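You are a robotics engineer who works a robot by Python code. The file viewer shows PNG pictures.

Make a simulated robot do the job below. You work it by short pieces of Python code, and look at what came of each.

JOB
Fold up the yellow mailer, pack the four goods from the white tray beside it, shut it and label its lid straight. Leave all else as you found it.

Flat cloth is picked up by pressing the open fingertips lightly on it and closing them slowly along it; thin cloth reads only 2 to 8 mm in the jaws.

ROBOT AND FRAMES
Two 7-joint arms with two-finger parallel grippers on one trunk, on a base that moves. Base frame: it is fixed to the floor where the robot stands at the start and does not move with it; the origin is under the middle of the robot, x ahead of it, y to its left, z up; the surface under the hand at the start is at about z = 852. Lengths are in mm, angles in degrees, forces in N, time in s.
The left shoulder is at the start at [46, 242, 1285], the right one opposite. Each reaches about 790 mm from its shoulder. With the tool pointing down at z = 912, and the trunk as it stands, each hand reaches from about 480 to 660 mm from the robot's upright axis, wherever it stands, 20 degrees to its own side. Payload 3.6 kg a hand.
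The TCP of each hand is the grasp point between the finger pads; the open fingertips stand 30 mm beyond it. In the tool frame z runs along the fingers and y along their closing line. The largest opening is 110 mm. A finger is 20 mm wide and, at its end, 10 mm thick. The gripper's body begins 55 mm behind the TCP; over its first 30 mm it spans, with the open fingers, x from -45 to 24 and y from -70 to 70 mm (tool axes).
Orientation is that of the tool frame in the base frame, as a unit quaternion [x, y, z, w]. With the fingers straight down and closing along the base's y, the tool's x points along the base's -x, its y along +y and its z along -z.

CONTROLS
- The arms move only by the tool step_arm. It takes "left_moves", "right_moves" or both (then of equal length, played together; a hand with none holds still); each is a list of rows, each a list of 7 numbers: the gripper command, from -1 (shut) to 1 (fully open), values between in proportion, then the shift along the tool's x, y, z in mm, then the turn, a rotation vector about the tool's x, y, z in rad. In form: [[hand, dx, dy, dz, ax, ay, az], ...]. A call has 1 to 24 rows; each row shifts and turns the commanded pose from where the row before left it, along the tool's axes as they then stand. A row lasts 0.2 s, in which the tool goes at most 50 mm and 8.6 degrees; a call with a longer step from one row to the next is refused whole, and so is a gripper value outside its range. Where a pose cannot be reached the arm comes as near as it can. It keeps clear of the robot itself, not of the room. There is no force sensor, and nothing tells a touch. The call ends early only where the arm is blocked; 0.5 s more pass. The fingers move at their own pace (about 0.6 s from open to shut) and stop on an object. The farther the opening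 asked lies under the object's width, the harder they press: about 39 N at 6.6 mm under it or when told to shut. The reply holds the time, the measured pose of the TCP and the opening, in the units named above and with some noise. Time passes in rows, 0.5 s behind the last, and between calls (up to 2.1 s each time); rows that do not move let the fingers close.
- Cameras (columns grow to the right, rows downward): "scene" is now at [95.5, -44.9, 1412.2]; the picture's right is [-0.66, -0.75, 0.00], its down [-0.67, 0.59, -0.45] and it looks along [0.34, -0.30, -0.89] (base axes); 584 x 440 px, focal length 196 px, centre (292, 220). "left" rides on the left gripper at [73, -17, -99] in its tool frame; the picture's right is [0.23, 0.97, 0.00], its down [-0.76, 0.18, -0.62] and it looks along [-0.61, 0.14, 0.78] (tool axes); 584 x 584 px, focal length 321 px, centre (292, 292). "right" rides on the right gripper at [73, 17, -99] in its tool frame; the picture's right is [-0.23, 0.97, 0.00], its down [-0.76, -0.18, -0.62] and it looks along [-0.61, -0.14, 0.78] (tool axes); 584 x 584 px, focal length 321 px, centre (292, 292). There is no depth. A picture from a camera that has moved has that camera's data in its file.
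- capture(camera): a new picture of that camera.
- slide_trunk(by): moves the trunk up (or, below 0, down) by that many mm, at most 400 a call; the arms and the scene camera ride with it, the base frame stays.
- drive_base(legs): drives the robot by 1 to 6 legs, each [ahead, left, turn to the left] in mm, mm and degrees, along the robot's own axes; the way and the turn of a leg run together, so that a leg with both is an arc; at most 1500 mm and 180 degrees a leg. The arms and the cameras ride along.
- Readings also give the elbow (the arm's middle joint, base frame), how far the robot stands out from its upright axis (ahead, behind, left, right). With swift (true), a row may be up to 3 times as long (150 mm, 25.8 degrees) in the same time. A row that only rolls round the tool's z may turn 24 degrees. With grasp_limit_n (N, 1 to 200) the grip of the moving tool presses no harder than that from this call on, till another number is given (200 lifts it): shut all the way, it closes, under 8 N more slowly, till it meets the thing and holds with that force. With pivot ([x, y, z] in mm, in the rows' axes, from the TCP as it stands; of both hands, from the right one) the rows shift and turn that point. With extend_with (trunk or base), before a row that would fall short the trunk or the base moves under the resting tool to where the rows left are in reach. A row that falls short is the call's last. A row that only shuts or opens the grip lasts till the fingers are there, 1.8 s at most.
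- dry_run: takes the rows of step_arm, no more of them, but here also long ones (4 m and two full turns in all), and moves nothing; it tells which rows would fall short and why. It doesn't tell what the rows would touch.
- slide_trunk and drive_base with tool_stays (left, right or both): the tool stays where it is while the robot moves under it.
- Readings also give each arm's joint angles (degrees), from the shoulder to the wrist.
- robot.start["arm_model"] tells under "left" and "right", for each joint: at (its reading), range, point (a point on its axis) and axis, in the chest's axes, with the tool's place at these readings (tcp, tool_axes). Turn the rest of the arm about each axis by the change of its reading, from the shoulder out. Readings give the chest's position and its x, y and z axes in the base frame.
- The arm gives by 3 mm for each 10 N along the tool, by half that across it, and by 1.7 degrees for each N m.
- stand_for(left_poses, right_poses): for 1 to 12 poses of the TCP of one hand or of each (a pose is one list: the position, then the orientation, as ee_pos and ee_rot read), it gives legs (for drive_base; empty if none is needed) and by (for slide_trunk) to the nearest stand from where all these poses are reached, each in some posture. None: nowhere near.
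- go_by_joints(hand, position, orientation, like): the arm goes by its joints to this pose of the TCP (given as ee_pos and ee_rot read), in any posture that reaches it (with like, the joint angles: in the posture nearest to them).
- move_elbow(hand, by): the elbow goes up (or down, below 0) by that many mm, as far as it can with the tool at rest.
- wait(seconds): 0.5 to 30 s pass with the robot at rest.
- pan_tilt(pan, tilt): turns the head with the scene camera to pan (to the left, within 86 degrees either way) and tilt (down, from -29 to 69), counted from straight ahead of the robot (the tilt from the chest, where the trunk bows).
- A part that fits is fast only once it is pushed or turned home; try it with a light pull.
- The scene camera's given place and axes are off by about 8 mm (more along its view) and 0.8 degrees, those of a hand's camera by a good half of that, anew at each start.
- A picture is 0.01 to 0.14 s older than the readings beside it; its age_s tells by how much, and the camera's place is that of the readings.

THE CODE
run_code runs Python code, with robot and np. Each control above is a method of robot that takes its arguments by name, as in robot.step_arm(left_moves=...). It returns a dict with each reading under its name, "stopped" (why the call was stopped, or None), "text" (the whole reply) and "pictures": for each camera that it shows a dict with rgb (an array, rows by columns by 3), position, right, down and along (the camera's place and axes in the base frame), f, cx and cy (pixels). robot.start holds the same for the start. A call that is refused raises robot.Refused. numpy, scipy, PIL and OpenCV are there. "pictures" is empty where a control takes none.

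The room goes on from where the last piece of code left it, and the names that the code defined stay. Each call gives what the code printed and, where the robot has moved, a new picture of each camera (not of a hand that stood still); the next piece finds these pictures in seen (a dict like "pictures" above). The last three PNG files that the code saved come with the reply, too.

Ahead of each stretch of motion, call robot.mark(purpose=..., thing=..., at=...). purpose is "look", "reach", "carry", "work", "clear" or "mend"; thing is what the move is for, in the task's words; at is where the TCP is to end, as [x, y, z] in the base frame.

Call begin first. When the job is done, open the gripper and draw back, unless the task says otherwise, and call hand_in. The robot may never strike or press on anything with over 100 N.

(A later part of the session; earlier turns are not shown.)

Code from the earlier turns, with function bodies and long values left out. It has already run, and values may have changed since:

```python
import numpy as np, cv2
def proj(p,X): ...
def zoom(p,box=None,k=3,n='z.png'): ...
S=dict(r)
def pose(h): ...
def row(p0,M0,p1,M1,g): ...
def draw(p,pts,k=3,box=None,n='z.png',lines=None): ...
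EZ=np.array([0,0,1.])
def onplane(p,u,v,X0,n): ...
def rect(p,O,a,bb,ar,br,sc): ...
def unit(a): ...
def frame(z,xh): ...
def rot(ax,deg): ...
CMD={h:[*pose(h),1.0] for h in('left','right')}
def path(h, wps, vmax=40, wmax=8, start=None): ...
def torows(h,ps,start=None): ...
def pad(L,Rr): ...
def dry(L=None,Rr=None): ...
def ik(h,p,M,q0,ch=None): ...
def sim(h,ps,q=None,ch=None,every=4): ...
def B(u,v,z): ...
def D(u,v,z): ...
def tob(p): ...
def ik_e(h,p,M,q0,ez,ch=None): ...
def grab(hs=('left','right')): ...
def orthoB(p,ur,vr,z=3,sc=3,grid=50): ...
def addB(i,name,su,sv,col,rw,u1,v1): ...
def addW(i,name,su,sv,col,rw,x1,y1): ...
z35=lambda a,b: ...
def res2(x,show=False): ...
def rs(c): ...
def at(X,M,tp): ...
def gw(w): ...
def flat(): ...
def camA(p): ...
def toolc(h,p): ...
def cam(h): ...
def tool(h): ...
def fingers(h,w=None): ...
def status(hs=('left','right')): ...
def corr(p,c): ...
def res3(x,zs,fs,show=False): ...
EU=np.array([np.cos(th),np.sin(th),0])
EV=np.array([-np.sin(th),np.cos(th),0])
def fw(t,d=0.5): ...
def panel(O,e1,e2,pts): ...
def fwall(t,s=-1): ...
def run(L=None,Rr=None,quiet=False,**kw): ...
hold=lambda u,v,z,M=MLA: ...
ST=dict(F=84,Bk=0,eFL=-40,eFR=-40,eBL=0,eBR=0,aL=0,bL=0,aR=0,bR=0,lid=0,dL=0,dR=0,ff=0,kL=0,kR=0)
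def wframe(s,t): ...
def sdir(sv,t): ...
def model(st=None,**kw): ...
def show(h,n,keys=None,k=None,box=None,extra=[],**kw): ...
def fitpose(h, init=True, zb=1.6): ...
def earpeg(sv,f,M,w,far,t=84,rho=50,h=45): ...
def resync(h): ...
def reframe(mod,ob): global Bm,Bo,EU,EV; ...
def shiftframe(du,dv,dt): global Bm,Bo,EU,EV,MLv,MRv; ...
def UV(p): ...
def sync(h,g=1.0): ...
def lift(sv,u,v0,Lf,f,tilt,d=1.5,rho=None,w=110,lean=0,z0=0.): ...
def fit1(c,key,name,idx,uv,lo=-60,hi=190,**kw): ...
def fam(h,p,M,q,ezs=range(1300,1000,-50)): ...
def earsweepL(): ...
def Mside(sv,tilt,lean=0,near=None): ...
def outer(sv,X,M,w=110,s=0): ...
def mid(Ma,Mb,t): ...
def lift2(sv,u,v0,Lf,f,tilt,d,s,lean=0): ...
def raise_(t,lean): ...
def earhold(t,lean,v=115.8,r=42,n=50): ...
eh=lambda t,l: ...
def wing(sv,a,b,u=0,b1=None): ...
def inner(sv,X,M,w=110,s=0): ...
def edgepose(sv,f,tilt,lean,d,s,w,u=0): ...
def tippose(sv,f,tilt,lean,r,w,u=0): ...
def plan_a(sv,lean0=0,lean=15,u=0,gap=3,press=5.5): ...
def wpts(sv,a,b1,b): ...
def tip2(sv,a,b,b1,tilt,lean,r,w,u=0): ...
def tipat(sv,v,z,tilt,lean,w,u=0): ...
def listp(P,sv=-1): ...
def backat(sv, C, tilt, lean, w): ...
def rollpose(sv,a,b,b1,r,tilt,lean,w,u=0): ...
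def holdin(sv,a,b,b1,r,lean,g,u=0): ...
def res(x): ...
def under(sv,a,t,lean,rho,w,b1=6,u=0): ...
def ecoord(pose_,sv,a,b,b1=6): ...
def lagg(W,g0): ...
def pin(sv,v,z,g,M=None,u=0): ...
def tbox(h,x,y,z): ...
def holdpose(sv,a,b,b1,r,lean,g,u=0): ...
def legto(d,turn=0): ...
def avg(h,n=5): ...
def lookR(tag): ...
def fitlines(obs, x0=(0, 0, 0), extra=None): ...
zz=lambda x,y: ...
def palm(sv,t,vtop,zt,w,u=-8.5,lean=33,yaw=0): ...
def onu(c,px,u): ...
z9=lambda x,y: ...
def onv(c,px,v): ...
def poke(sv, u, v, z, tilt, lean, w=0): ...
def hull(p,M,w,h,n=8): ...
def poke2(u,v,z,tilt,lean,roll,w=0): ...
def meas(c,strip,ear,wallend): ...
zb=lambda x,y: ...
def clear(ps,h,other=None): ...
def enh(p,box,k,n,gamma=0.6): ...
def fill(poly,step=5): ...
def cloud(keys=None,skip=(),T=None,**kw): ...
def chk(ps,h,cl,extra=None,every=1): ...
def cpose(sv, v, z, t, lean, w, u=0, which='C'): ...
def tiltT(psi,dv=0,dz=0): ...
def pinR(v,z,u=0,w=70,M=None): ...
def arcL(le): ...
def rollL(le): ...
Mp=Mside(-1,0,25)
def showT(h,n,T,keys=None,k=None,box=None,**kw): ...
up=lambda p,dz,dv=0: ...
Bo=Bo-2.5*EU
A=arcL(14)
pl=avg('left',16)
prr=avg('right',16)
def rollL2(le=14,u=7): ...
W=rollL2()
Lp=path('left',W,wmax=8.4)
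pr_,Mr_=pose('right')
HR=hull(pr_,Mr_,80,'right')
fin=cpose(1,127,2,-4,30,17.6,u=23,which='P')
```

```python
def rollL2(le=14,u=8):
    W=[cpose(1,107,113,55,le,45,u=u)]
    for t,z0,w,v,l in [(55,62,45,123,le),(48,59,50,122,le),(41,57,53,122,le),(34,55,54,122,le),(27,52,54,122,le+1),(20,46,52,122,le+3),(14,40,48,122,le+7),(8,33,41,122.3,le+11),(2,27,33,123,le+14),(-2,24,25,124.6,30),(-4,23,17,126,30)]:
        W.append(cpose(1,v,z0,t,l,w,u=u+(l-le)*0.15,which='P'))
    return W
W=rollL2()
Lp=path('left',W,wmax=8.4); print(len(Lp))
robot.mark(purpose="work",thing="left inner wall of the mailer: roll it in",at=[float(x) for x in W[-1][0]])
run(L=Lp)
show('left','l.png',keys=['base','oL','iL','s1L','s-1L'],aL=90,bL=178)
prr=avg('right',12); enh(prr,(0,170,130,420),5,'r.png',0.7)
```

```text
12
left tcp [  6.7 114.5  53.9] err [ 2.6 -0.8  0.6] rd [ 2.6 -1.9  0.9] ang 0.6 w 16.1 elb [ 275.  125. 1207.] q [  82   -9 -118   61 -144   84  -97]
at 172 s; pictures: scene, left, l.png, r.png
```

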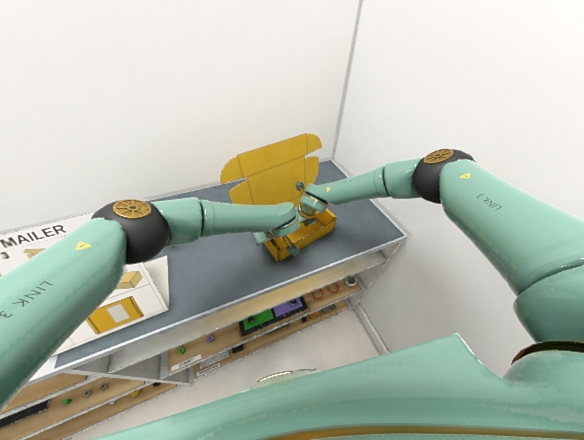

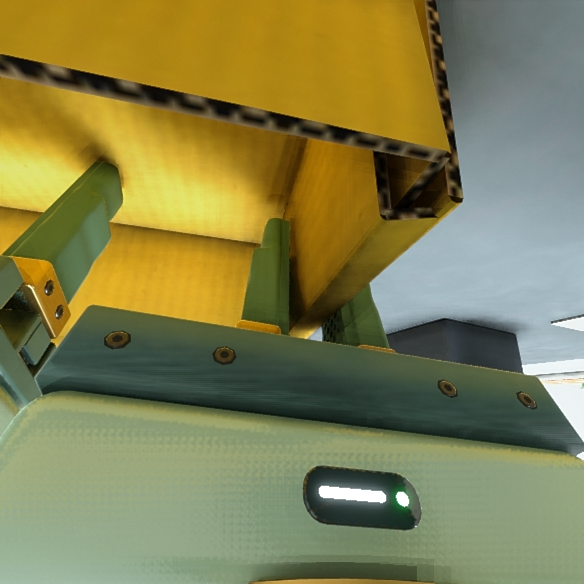

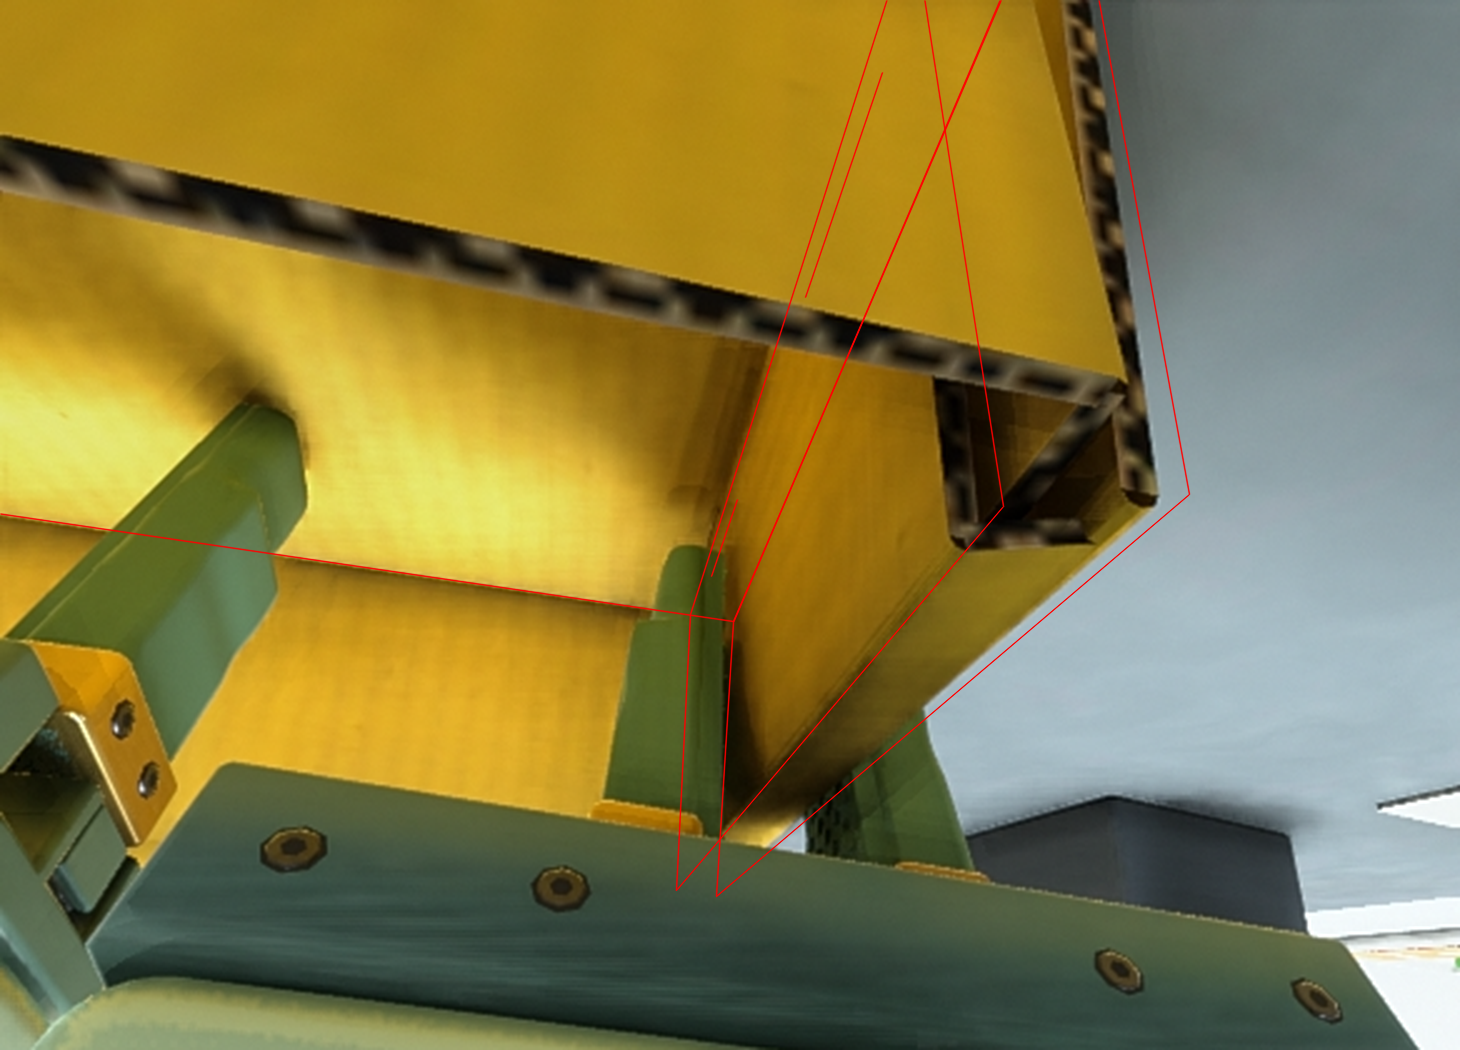

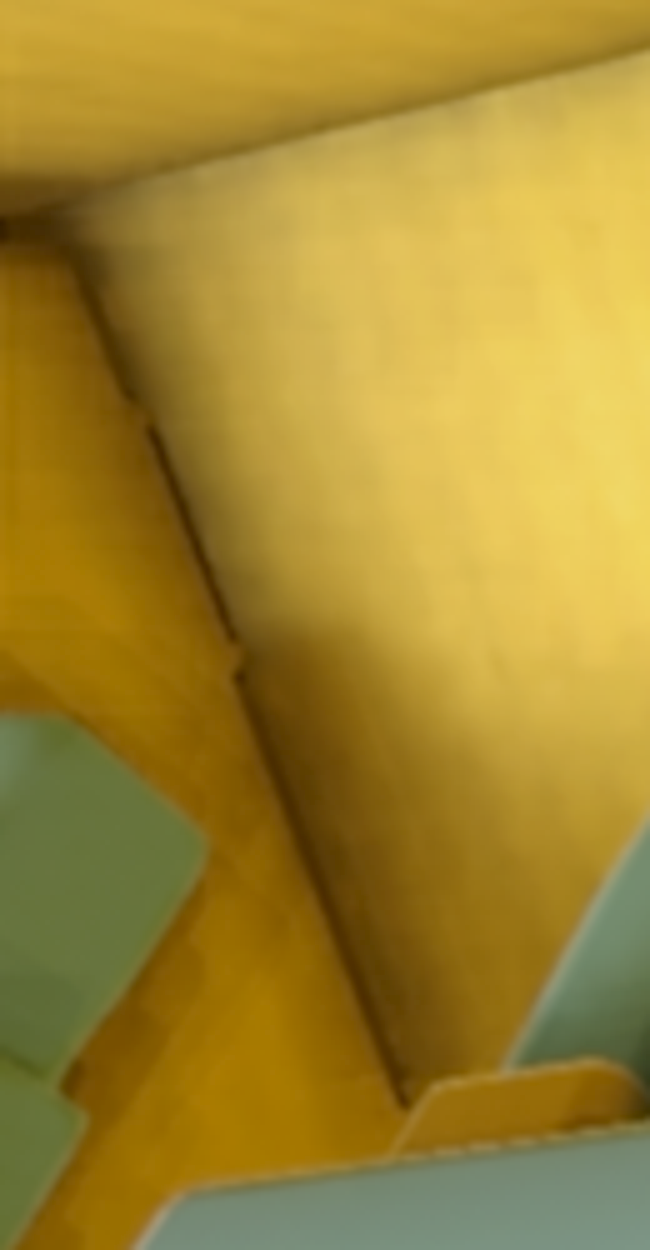

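```python
pL,ML,gL=CMD['left']
robot.mark(purpose="work",thing="left inner wall of the mailer: out against the ears",at=[float(x) for x in pL+2.5*EV])
run(L=[(pL+2.5*EV,ML,gL)])
pl=avg('left',8); enh(pl,(250,100,500,350),4,'l.png',0.7)
prr=avg('right',12); enh(prr,(0,200,90,330),9,'r.png',0.7)
```

```text
left tcp [  6.1 117.8  52.6] err [ 2.  -0.  -0.7] rd [ 1.8 -0.1 -1.6] ang 0.3 w 17.5 elb [ 275.  124. 1204.] q [  82   -9 -118   62 -144   84  -97]
at 173 s; pictures: scene, left, l.png, r.png
```

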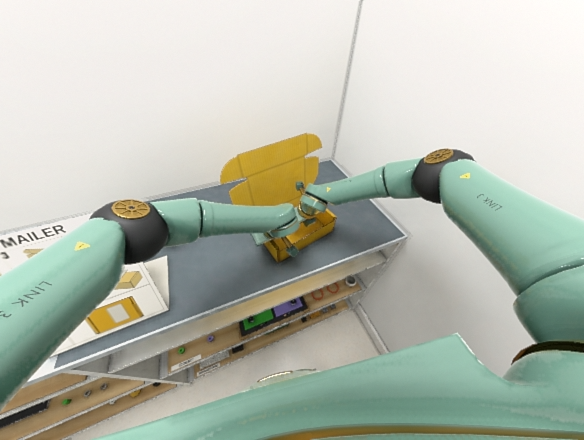

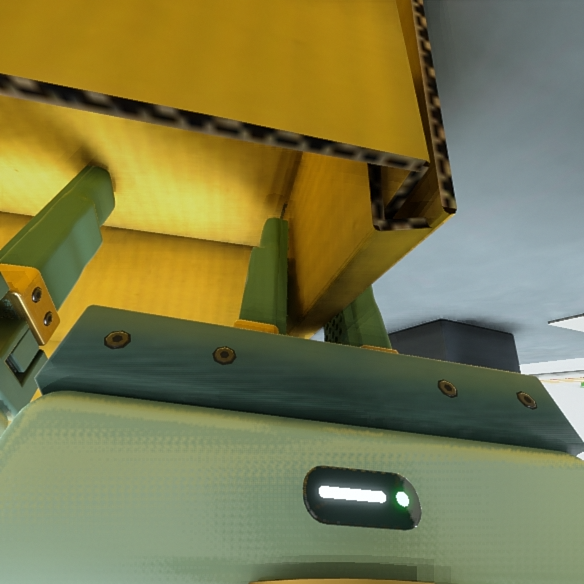

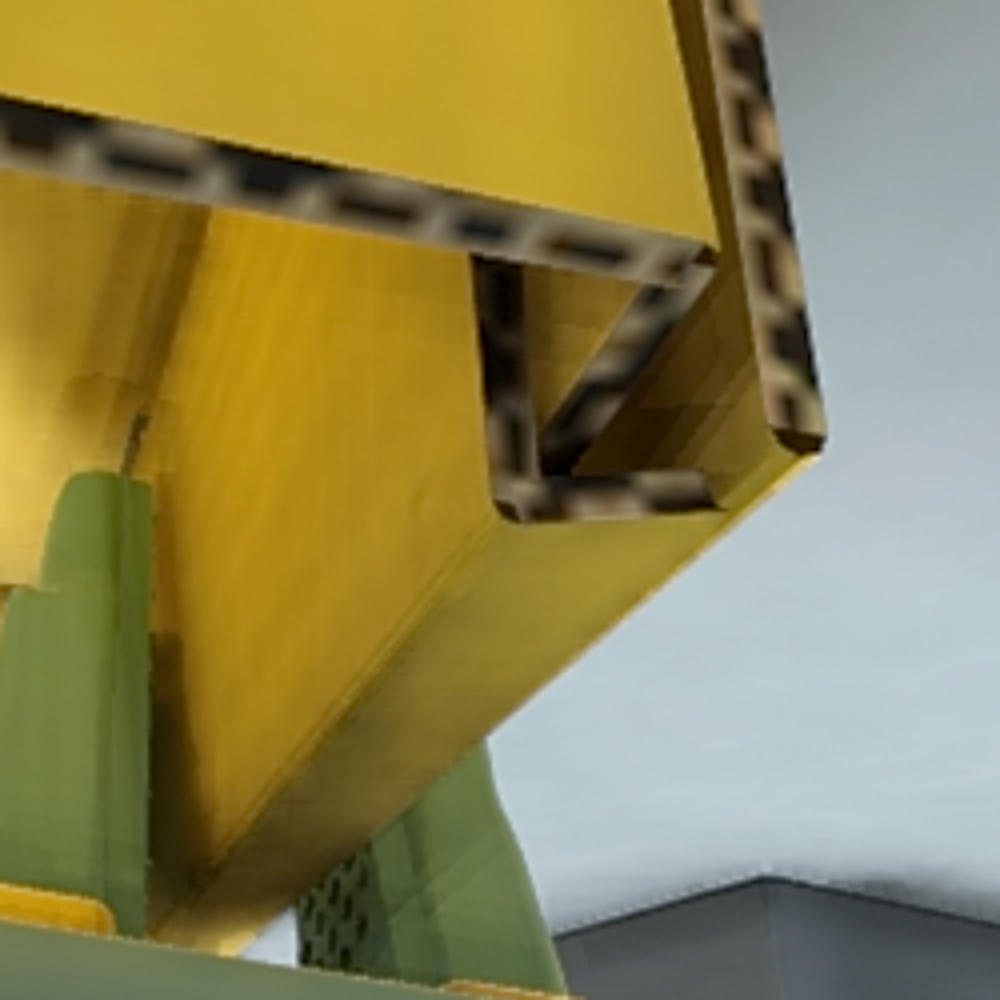

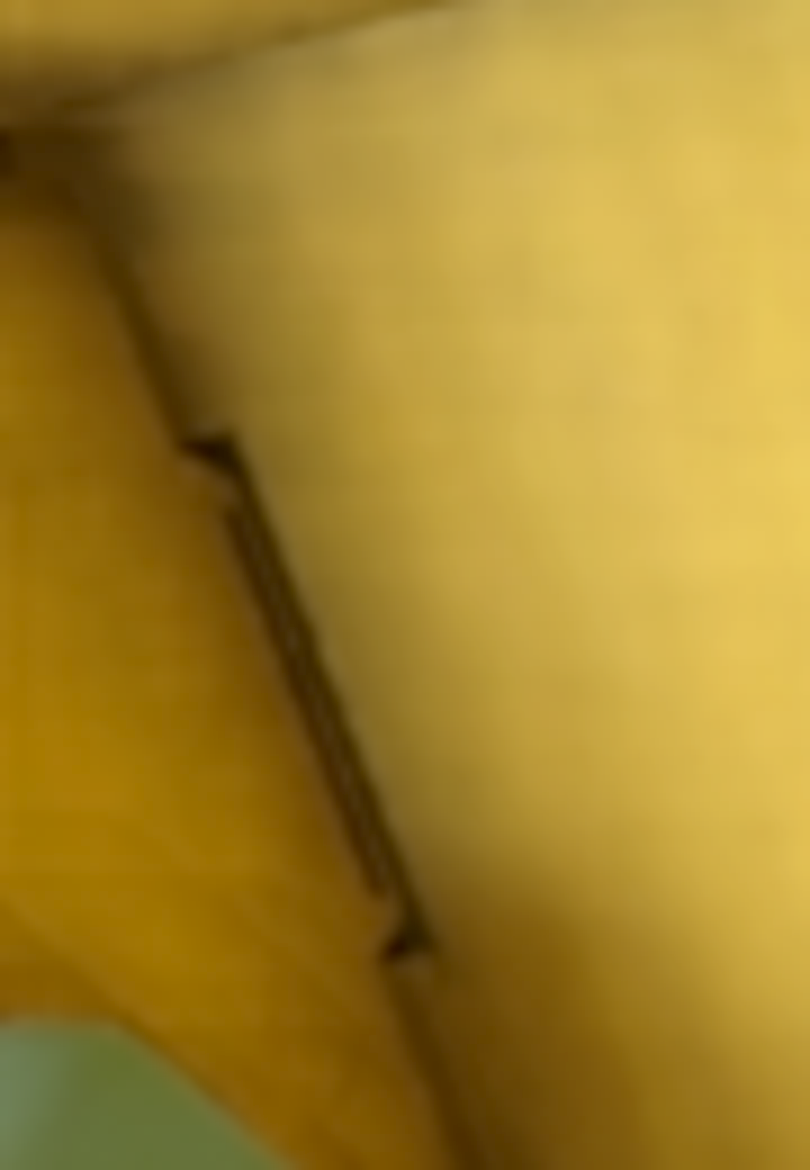

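```python
pL,ML,gL=CMD['left']
W=[(pL-dz*EZ+dv*EV,ML,gL) for dz,dv in [(9,0.3),(15,0.4),(21,0.4),(27,0.4)]]
robot.mark(purpose="work",thing="left wall of the mailer: press the tabs home",at=[float(x) for x in W[1][0]])
run(L=W)
pl=avg('left',8); enh(pl,(250,100,500,350),4,'l.png',0.7)
prr=avg('right',12); enh(prr,(0,200,90,330),9,'r.png',0.7)
print(S['text'][:600])
```

```text
left tcp [  5.5 117.4  35.6] err [ 1.4 -0.8  9.3] rd [ 1.6 -3.2  9.2] ang 1.8 w 17.2 elb [ 272.  122. 1194.] q [  79  -10 -118   58 -143   81  -98]
taken
at 175 s; pictures: scene, left, l.png, r.png
```

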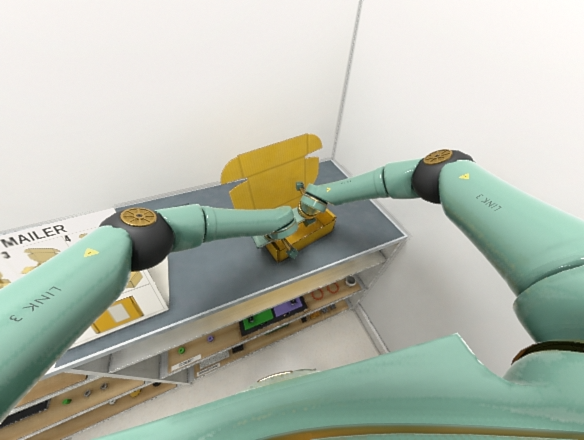

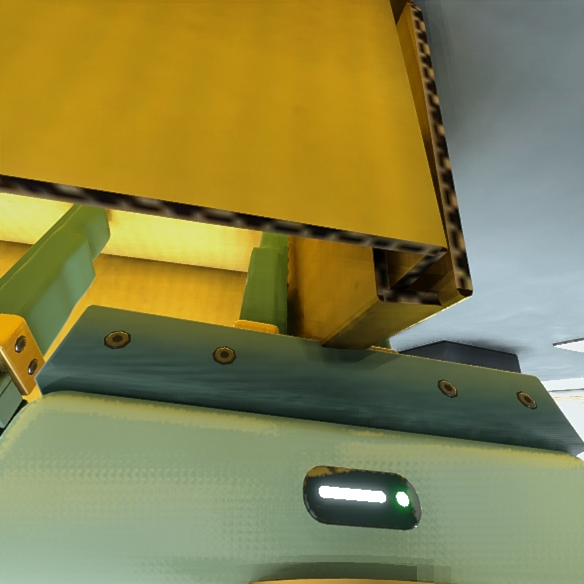

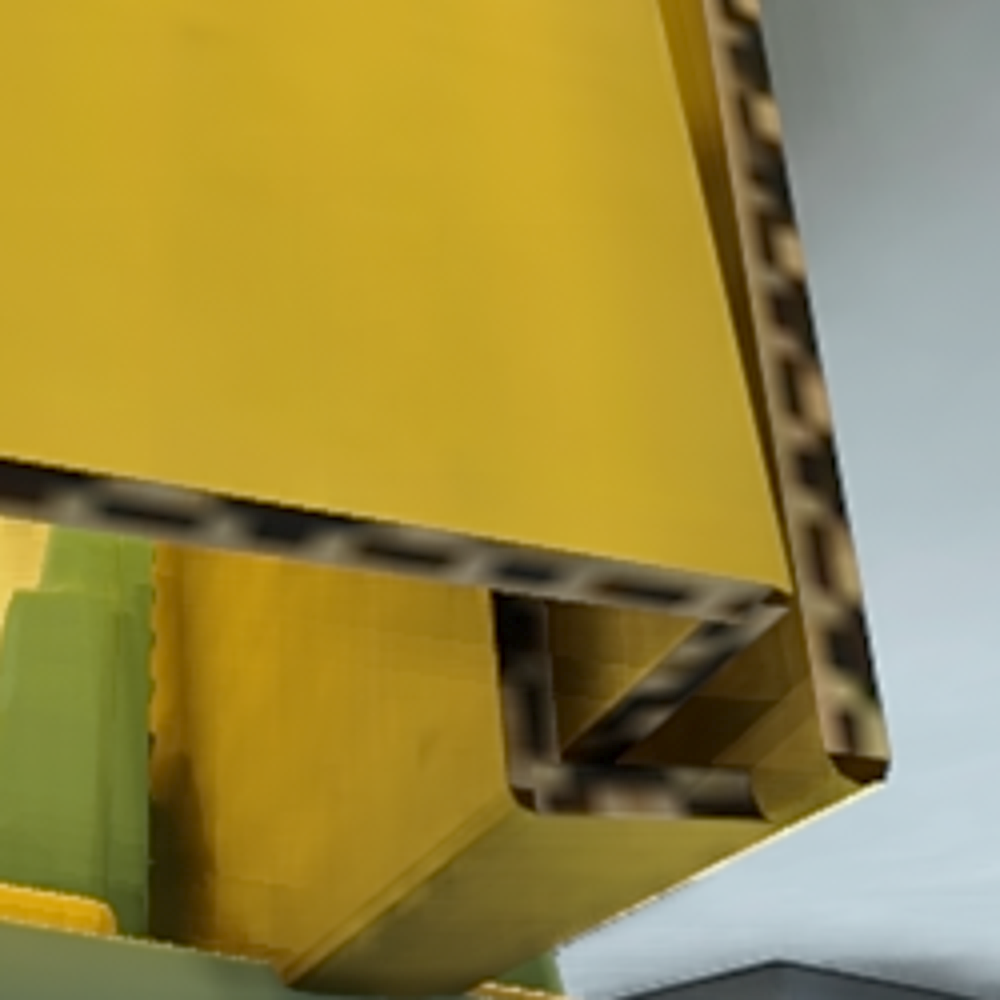

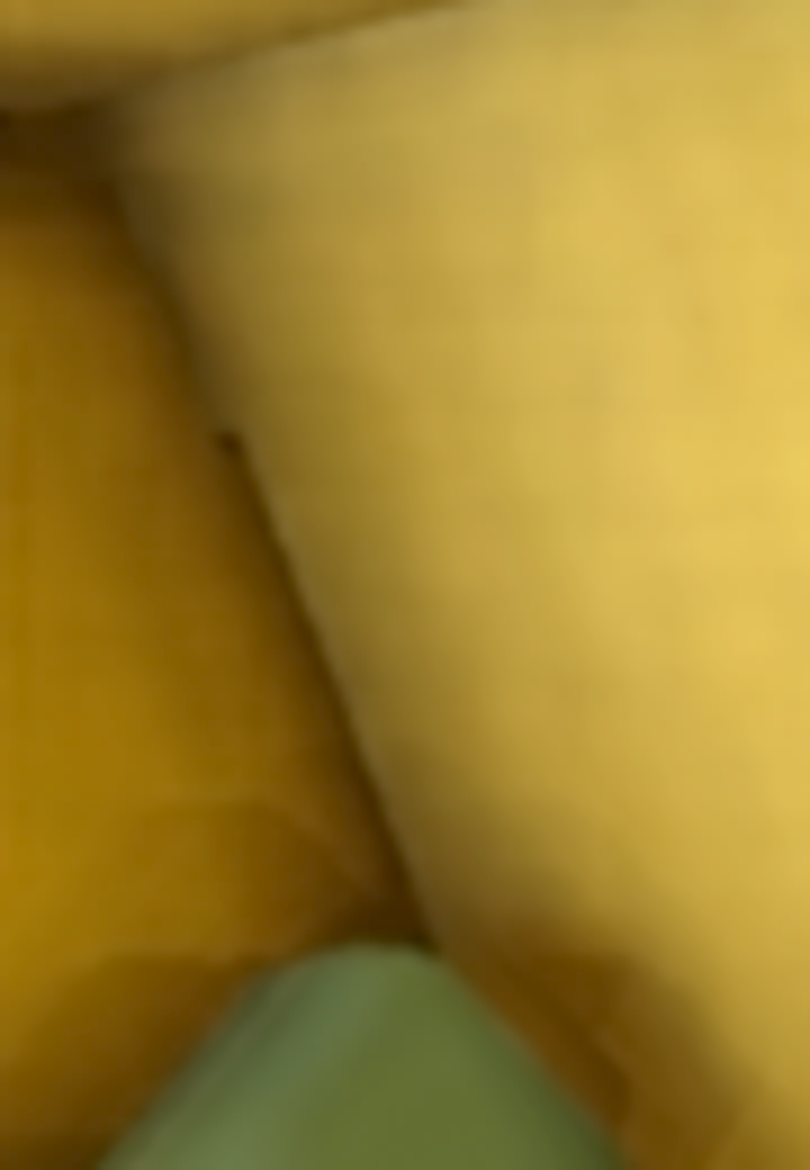

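```python
pL,ML,gL=CMD['left']
W=[(pL+4*EZ,ML,gw(24)),(pL+14*EZ,ML,gw(34)),(pL+34*EZ-1*EV,ML,gw(38))]
robot.mark(purpose="clear",thing="left wall of the mailer",at=[float(x) for x in W[-1][0]])
run(L=W)
pl=avg('left',8); enh(pl,(250,60,500,310),4,'l.png',0.7)
prr=avg('right',12); enh(prr,(0,200,90,330),9,'r.png',0.7)
enh(prr,(455,125,505,235),11,'tab2.png',0.7)
```

```text
left tcp [  7.4 118.9  59.2] err [ 3.3  1.6 -1.1] rd [2.  0.9 0.2] ang 0.4 w 38.2 elb [ 276.  126. 1214.] q [  83   -9 -119   63 -143   84  -97]
at 176 s; pictures: scene, left, l.png, r.png, tab2.png
```

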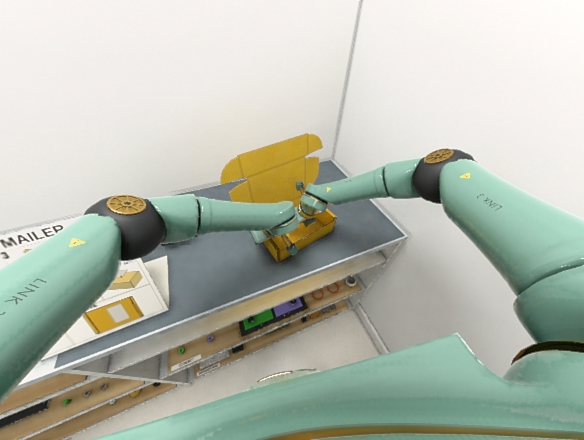

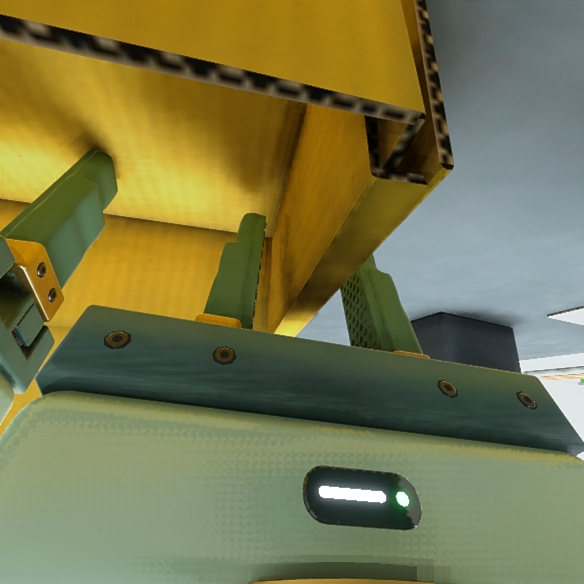

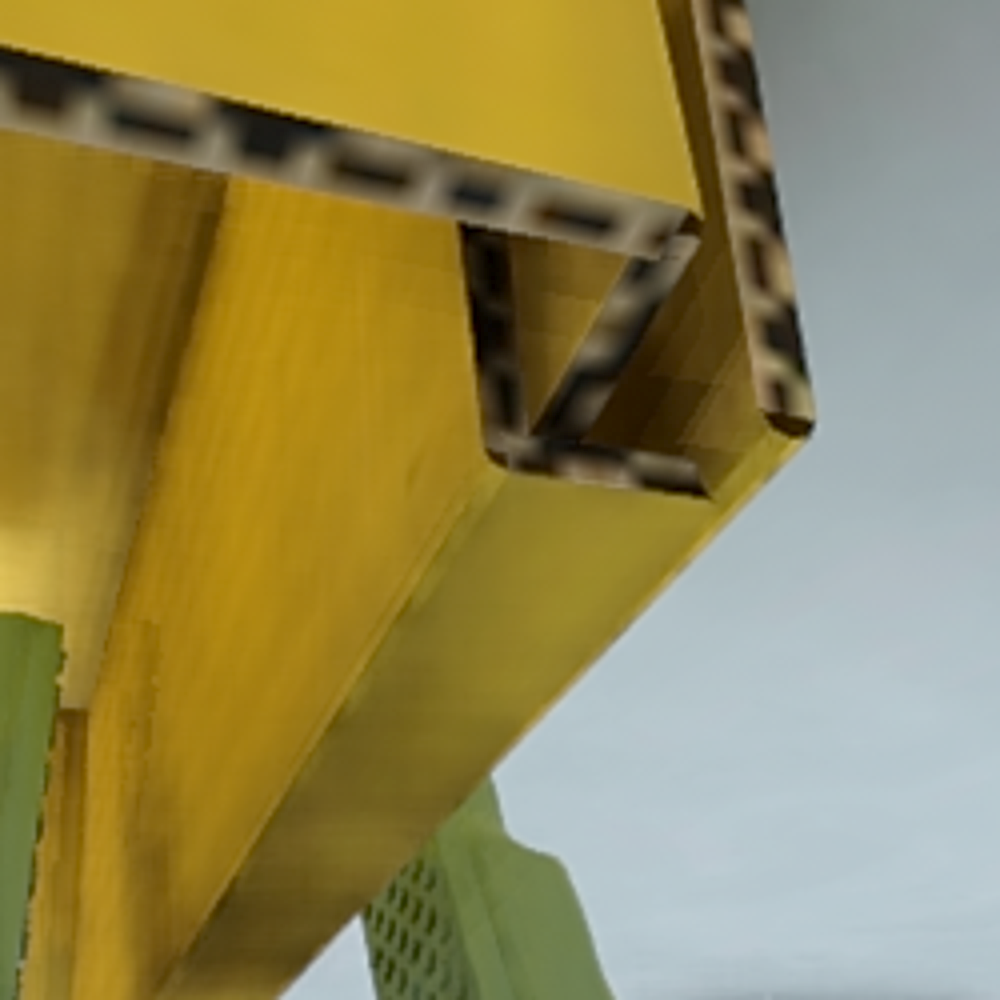

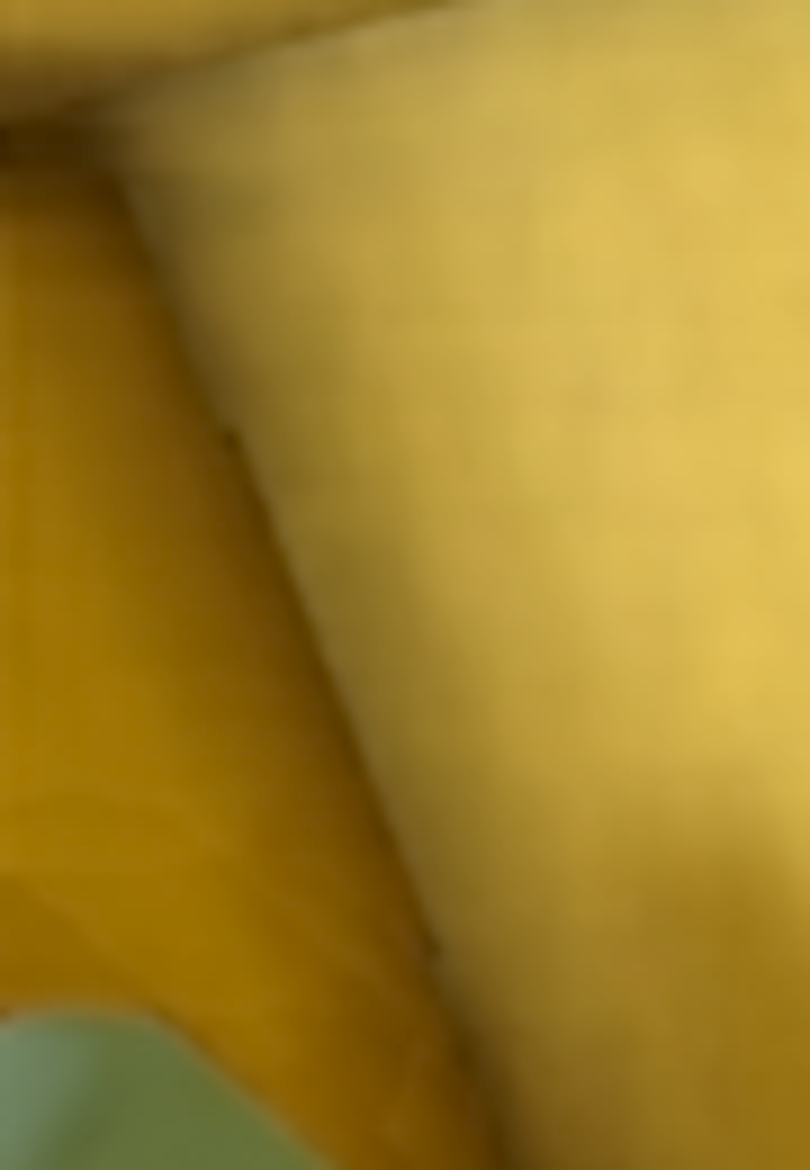

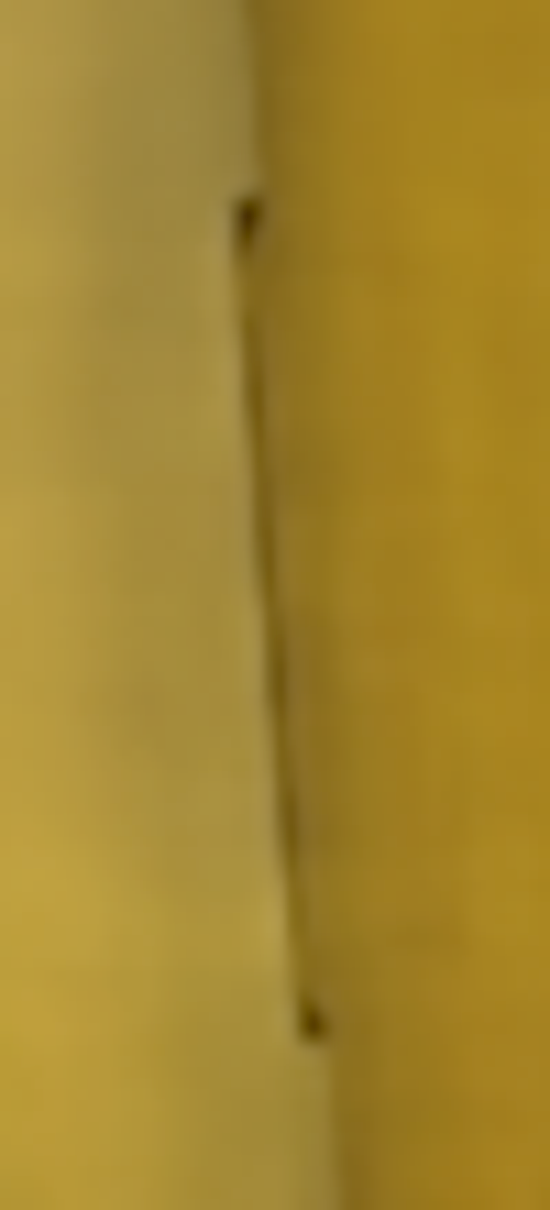

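```python
ST.update(aL=90,bL=180,aR=89,F=85,Bk=85)
show('right','r.png')
show('left','l.png')
Mq=Mside(-1,-4,30)
Rp=path('right',[(B(15,-27,62),Mp,gw(76)),(B(18,-42,104),Mside(-1,-1,26),gw(60)),(B(22,-80,124),Mside(-1,-2,28),gw(44)),(B(24,-113,118),Mq,gw(40)),(B(24,-115,82),Mq,gw(36)),(B(24,-116.2,56),Mq,gw(26)),(B(24,-116.4,54),Mq,gw(17.2))],vmax=45)
Ml=Mside(1,42,-5)
Lp=path('left',[(B(0,118,100),Mside(1,2,25),gw(38)),(B(-4,112,130),Mside(1,9,20),gw(36)),(B(-12,70,128),Mside(1,25,9),gw(30)),(B(-18,14,92),Mside(1,40,0),gw(30))],vmax=45,wmax=8.5)
print(len(Rp),len(Lp))
chk(Rp,'right',cloud(skip=['base']))
chk(Lp,'left',cloud(skip=['base']))
n=max(len(Rp),len(Lp))
print([clear([Lp[min(i,len(Lp)-1)]],'left',hull(*Rp[min(i,len(Rp)-1)][:2],40,'right'))[0] for i in range(n)])
dry(L=Lp,Rr=Rp)
```

```text
7 9
0 [ 15 -27  62] w 76 zmin 31 {}
1 [ 18 -42 104] w 60 zmin 72 {}
2 [ 22 -80 124] w 44 zmin 92 {'iR': 19, 'oR': 22, 'eBR': 24}
3 [  24 -113  118] w 40 zmin 85 {'iR': 12, 'oR': 13, 'eBR': 16}
4 [  24 -115   82] w 36 zmin 49 {'iR': 1, 'oR': 1, 'eBR': 2}
5 [  24 -116   56] w 26 zmin 24 {'oR': 1, 'iR': 1, 'eBR': 2, 'eFR': 13}
6 [  24 -116   54] w 17 zmin 22 {'eBR': 1, 'oR': 2, 'iR': 3, 'eFR': 11}
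0 [  0 118 100] w 38 zmin 68 {'oL': 1, 'iL': 2, 'eBL': 10, 'eFL': 15}
1 [ -2 115 115] w 36 zmin 81 {'oL': 8, 'iL': 10, 'eBL': 24, 'eFL': 24}
2 [ -4 112 130] w 36 zmin 95 {'oL': 22, 'iL': 23}
3 [ -7  98 129] w 30 zmin 93 {'iL': 18, 'oL': 19}
4 [ -9  84 129] w 30 zmin 91 {'iL': 21}
5 [-12  70 128] w 30 zmin 89 {}
6 [-14  51 116] w 30 zmin 77 {}
7 [-16  33 104] w 30 zmin 65 {}
8 [-18  14  92] w 30 zmin 53 {}
[33, 47, 84, 105, 100, 89, 70, 51, 33]
dry 9 every row is in reach
at 176 s; pictures: scene, r.png, l.png
```

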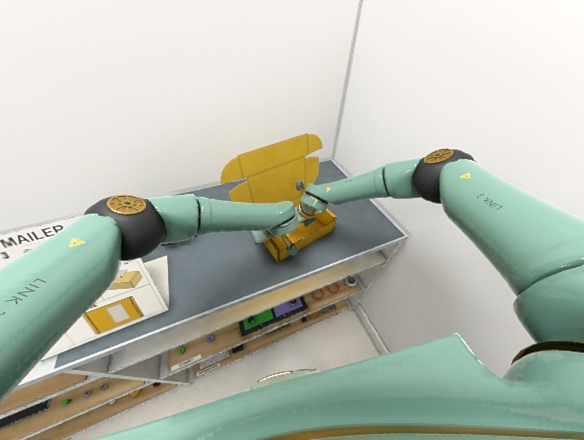

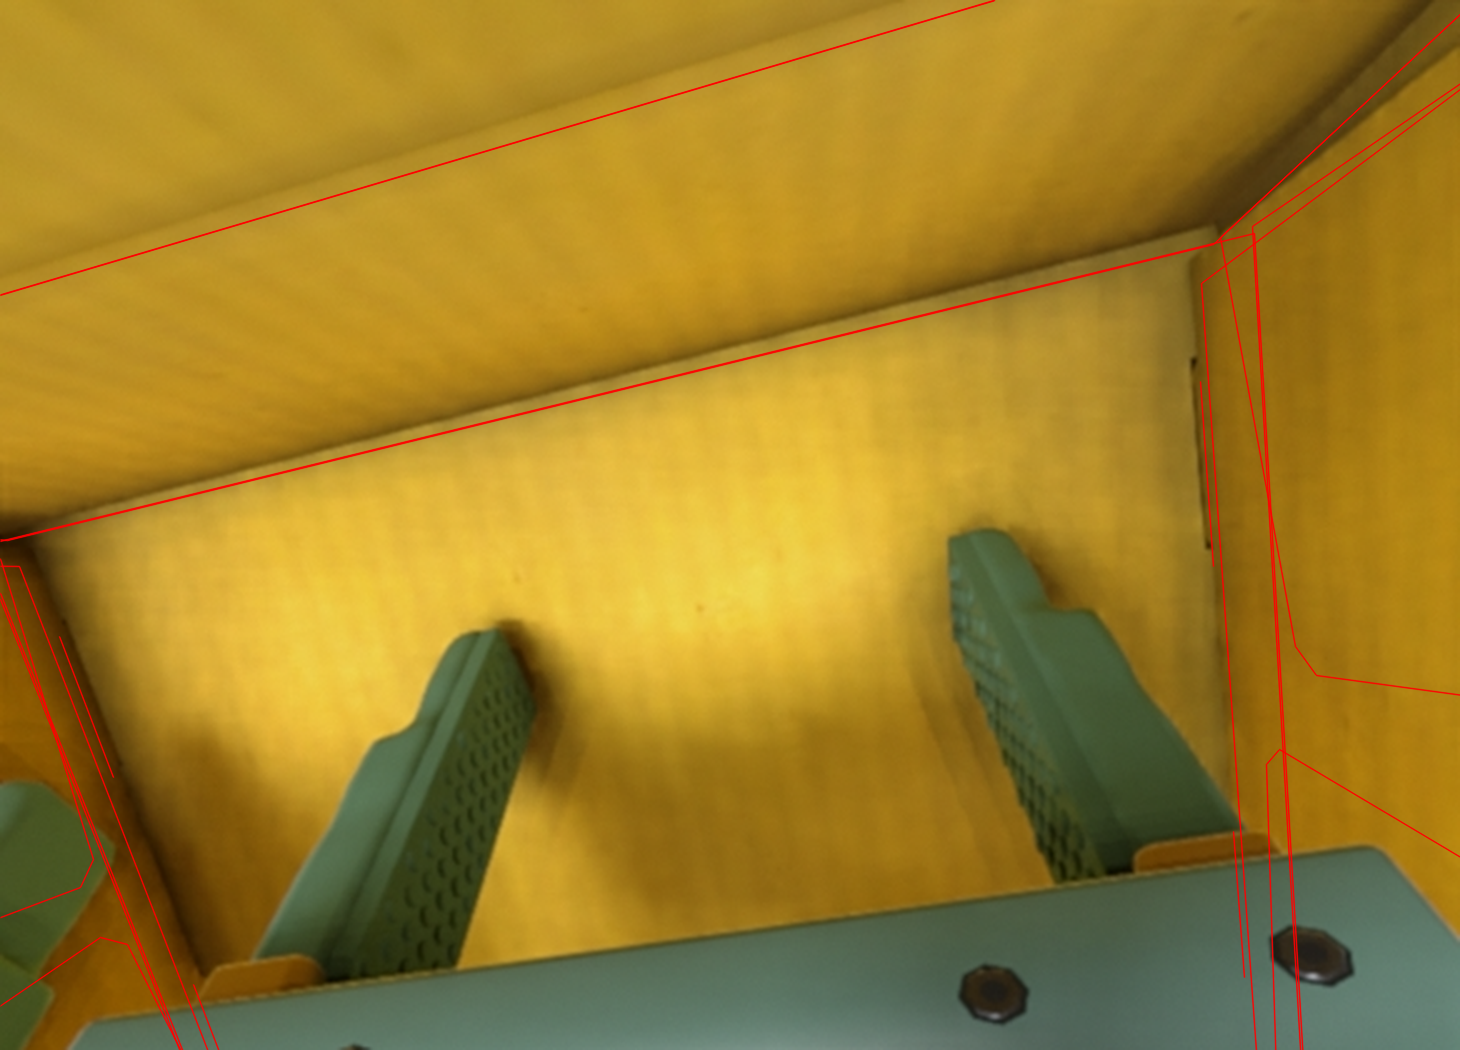

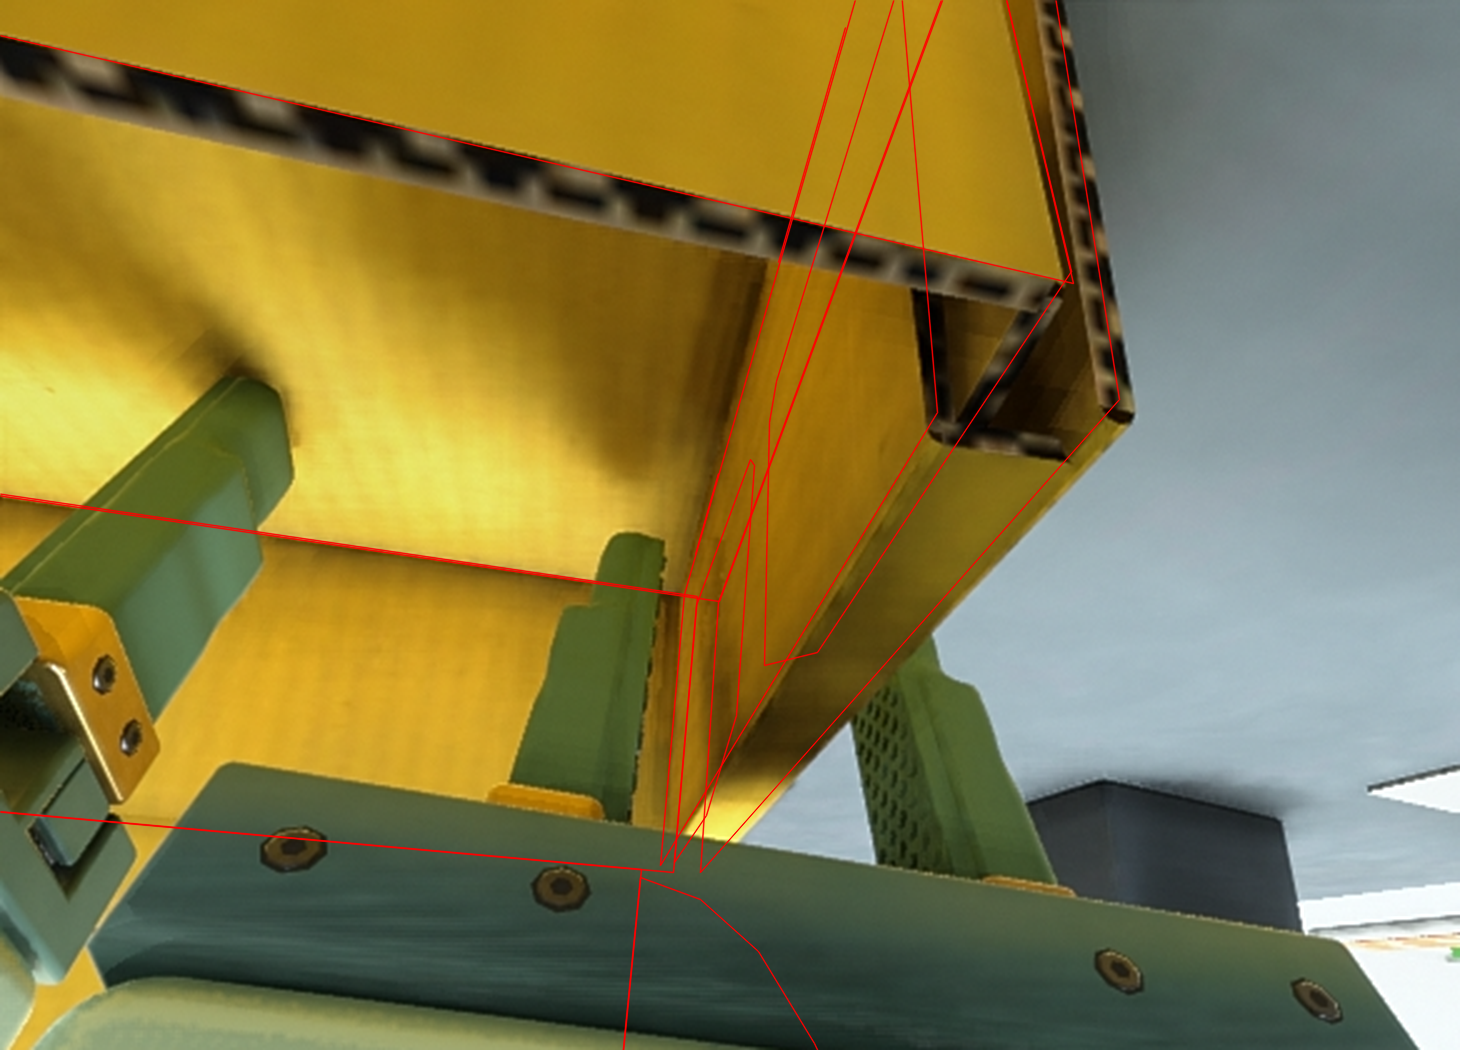

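```python
robot.mark(purpose="mend",thing="right wall of the mailer: tabs not yet home",at=[float(x) for x in Rp[-1][0]])
run(L=Lp,Rr=Rp)
pl=avg('left',12); zoom(pl,(100,0,400,330),4,'l.png')
for u in (-57,-26,26,57): print(np.round(proj(pl,B(u,-108.6,2.7)),1))
```

```text
left tcp [-17.   14.4  91.8] err [ 1.   0.4 -0.2] rd [ 1.8 -0.2 -0.8] ang 0.6 w 30.1 elb [ 274.  174. 1156.] q [  69    1  -87   59 -117   46 -115]
right tcp [  24.2 -116.7   54.8] err [ 0.2 -0.3  0.8] rd [0.  0.2 1.1] ang 0.2 w 32.2 elb [ 156. -406. 1236.] q [  87   30 -122   68 -114   33   24]
[260.8  91. ]
[253.6 139.2]
[243.8 204.7]
[239.  236.7]
at 179 s; pictures: scene, right, left, l.png
```

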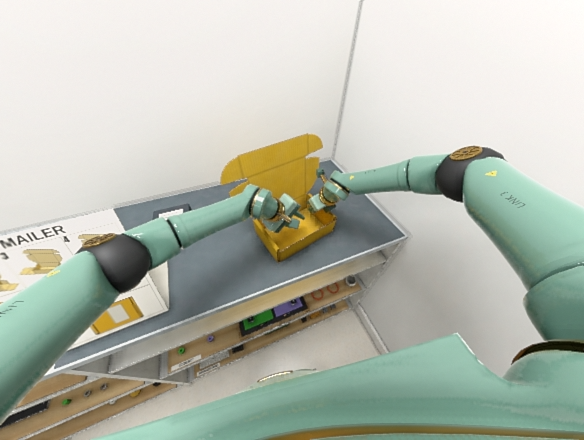

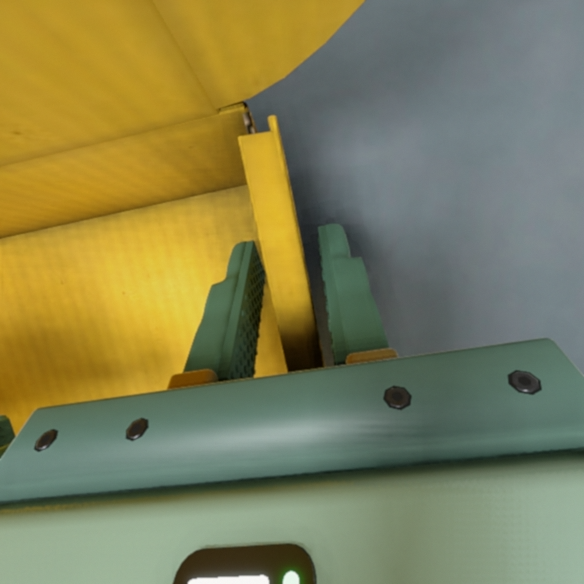

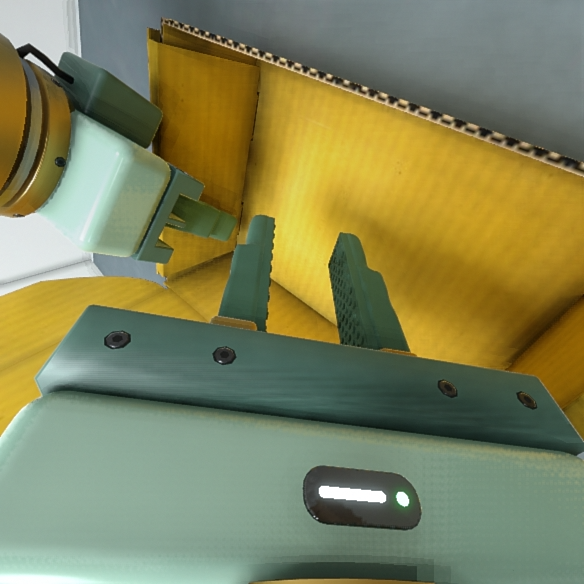

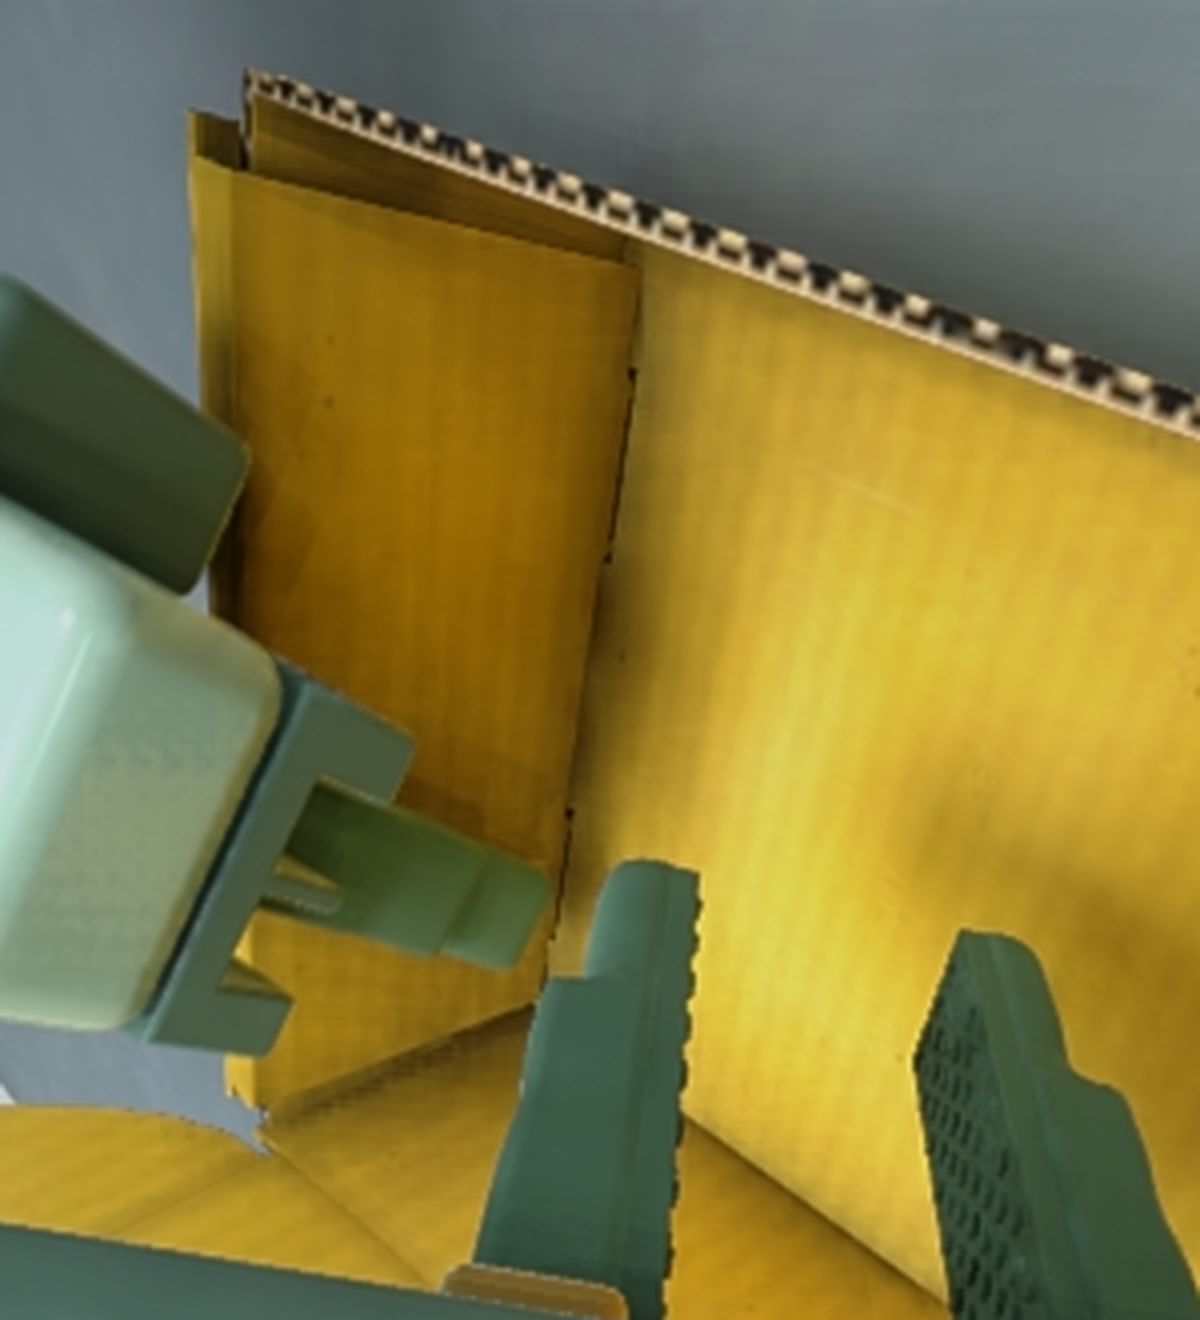

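```python
pl=avg('left',12); prr=avg('right',4)
status()
enh(pl,(225,55,305,255),6,'l1.png')
zoom(prr,(150,50,450,400),3,'r.png')
```

```text
left tcp [-16.9  14.5  91.7] err [ 1.1  0.5 -0.3] rd [ 1.8 -0.2 -0.8] ang 0.6 w 30.1 elb [ 274.  174. 1156.] q [  69    1  -87   59 -117   46 -115]
right tcp [  23.8 -116.9   54.4] err [-0.2 -0.5  0.4] rd [0.  0.2 1.1] ang 0.2 w 32.2 elb [ 156. -406. 1236.] q [  87   30 -122   68 -114   33   24]
at 180 s; pictures: l1.png, r.png
```

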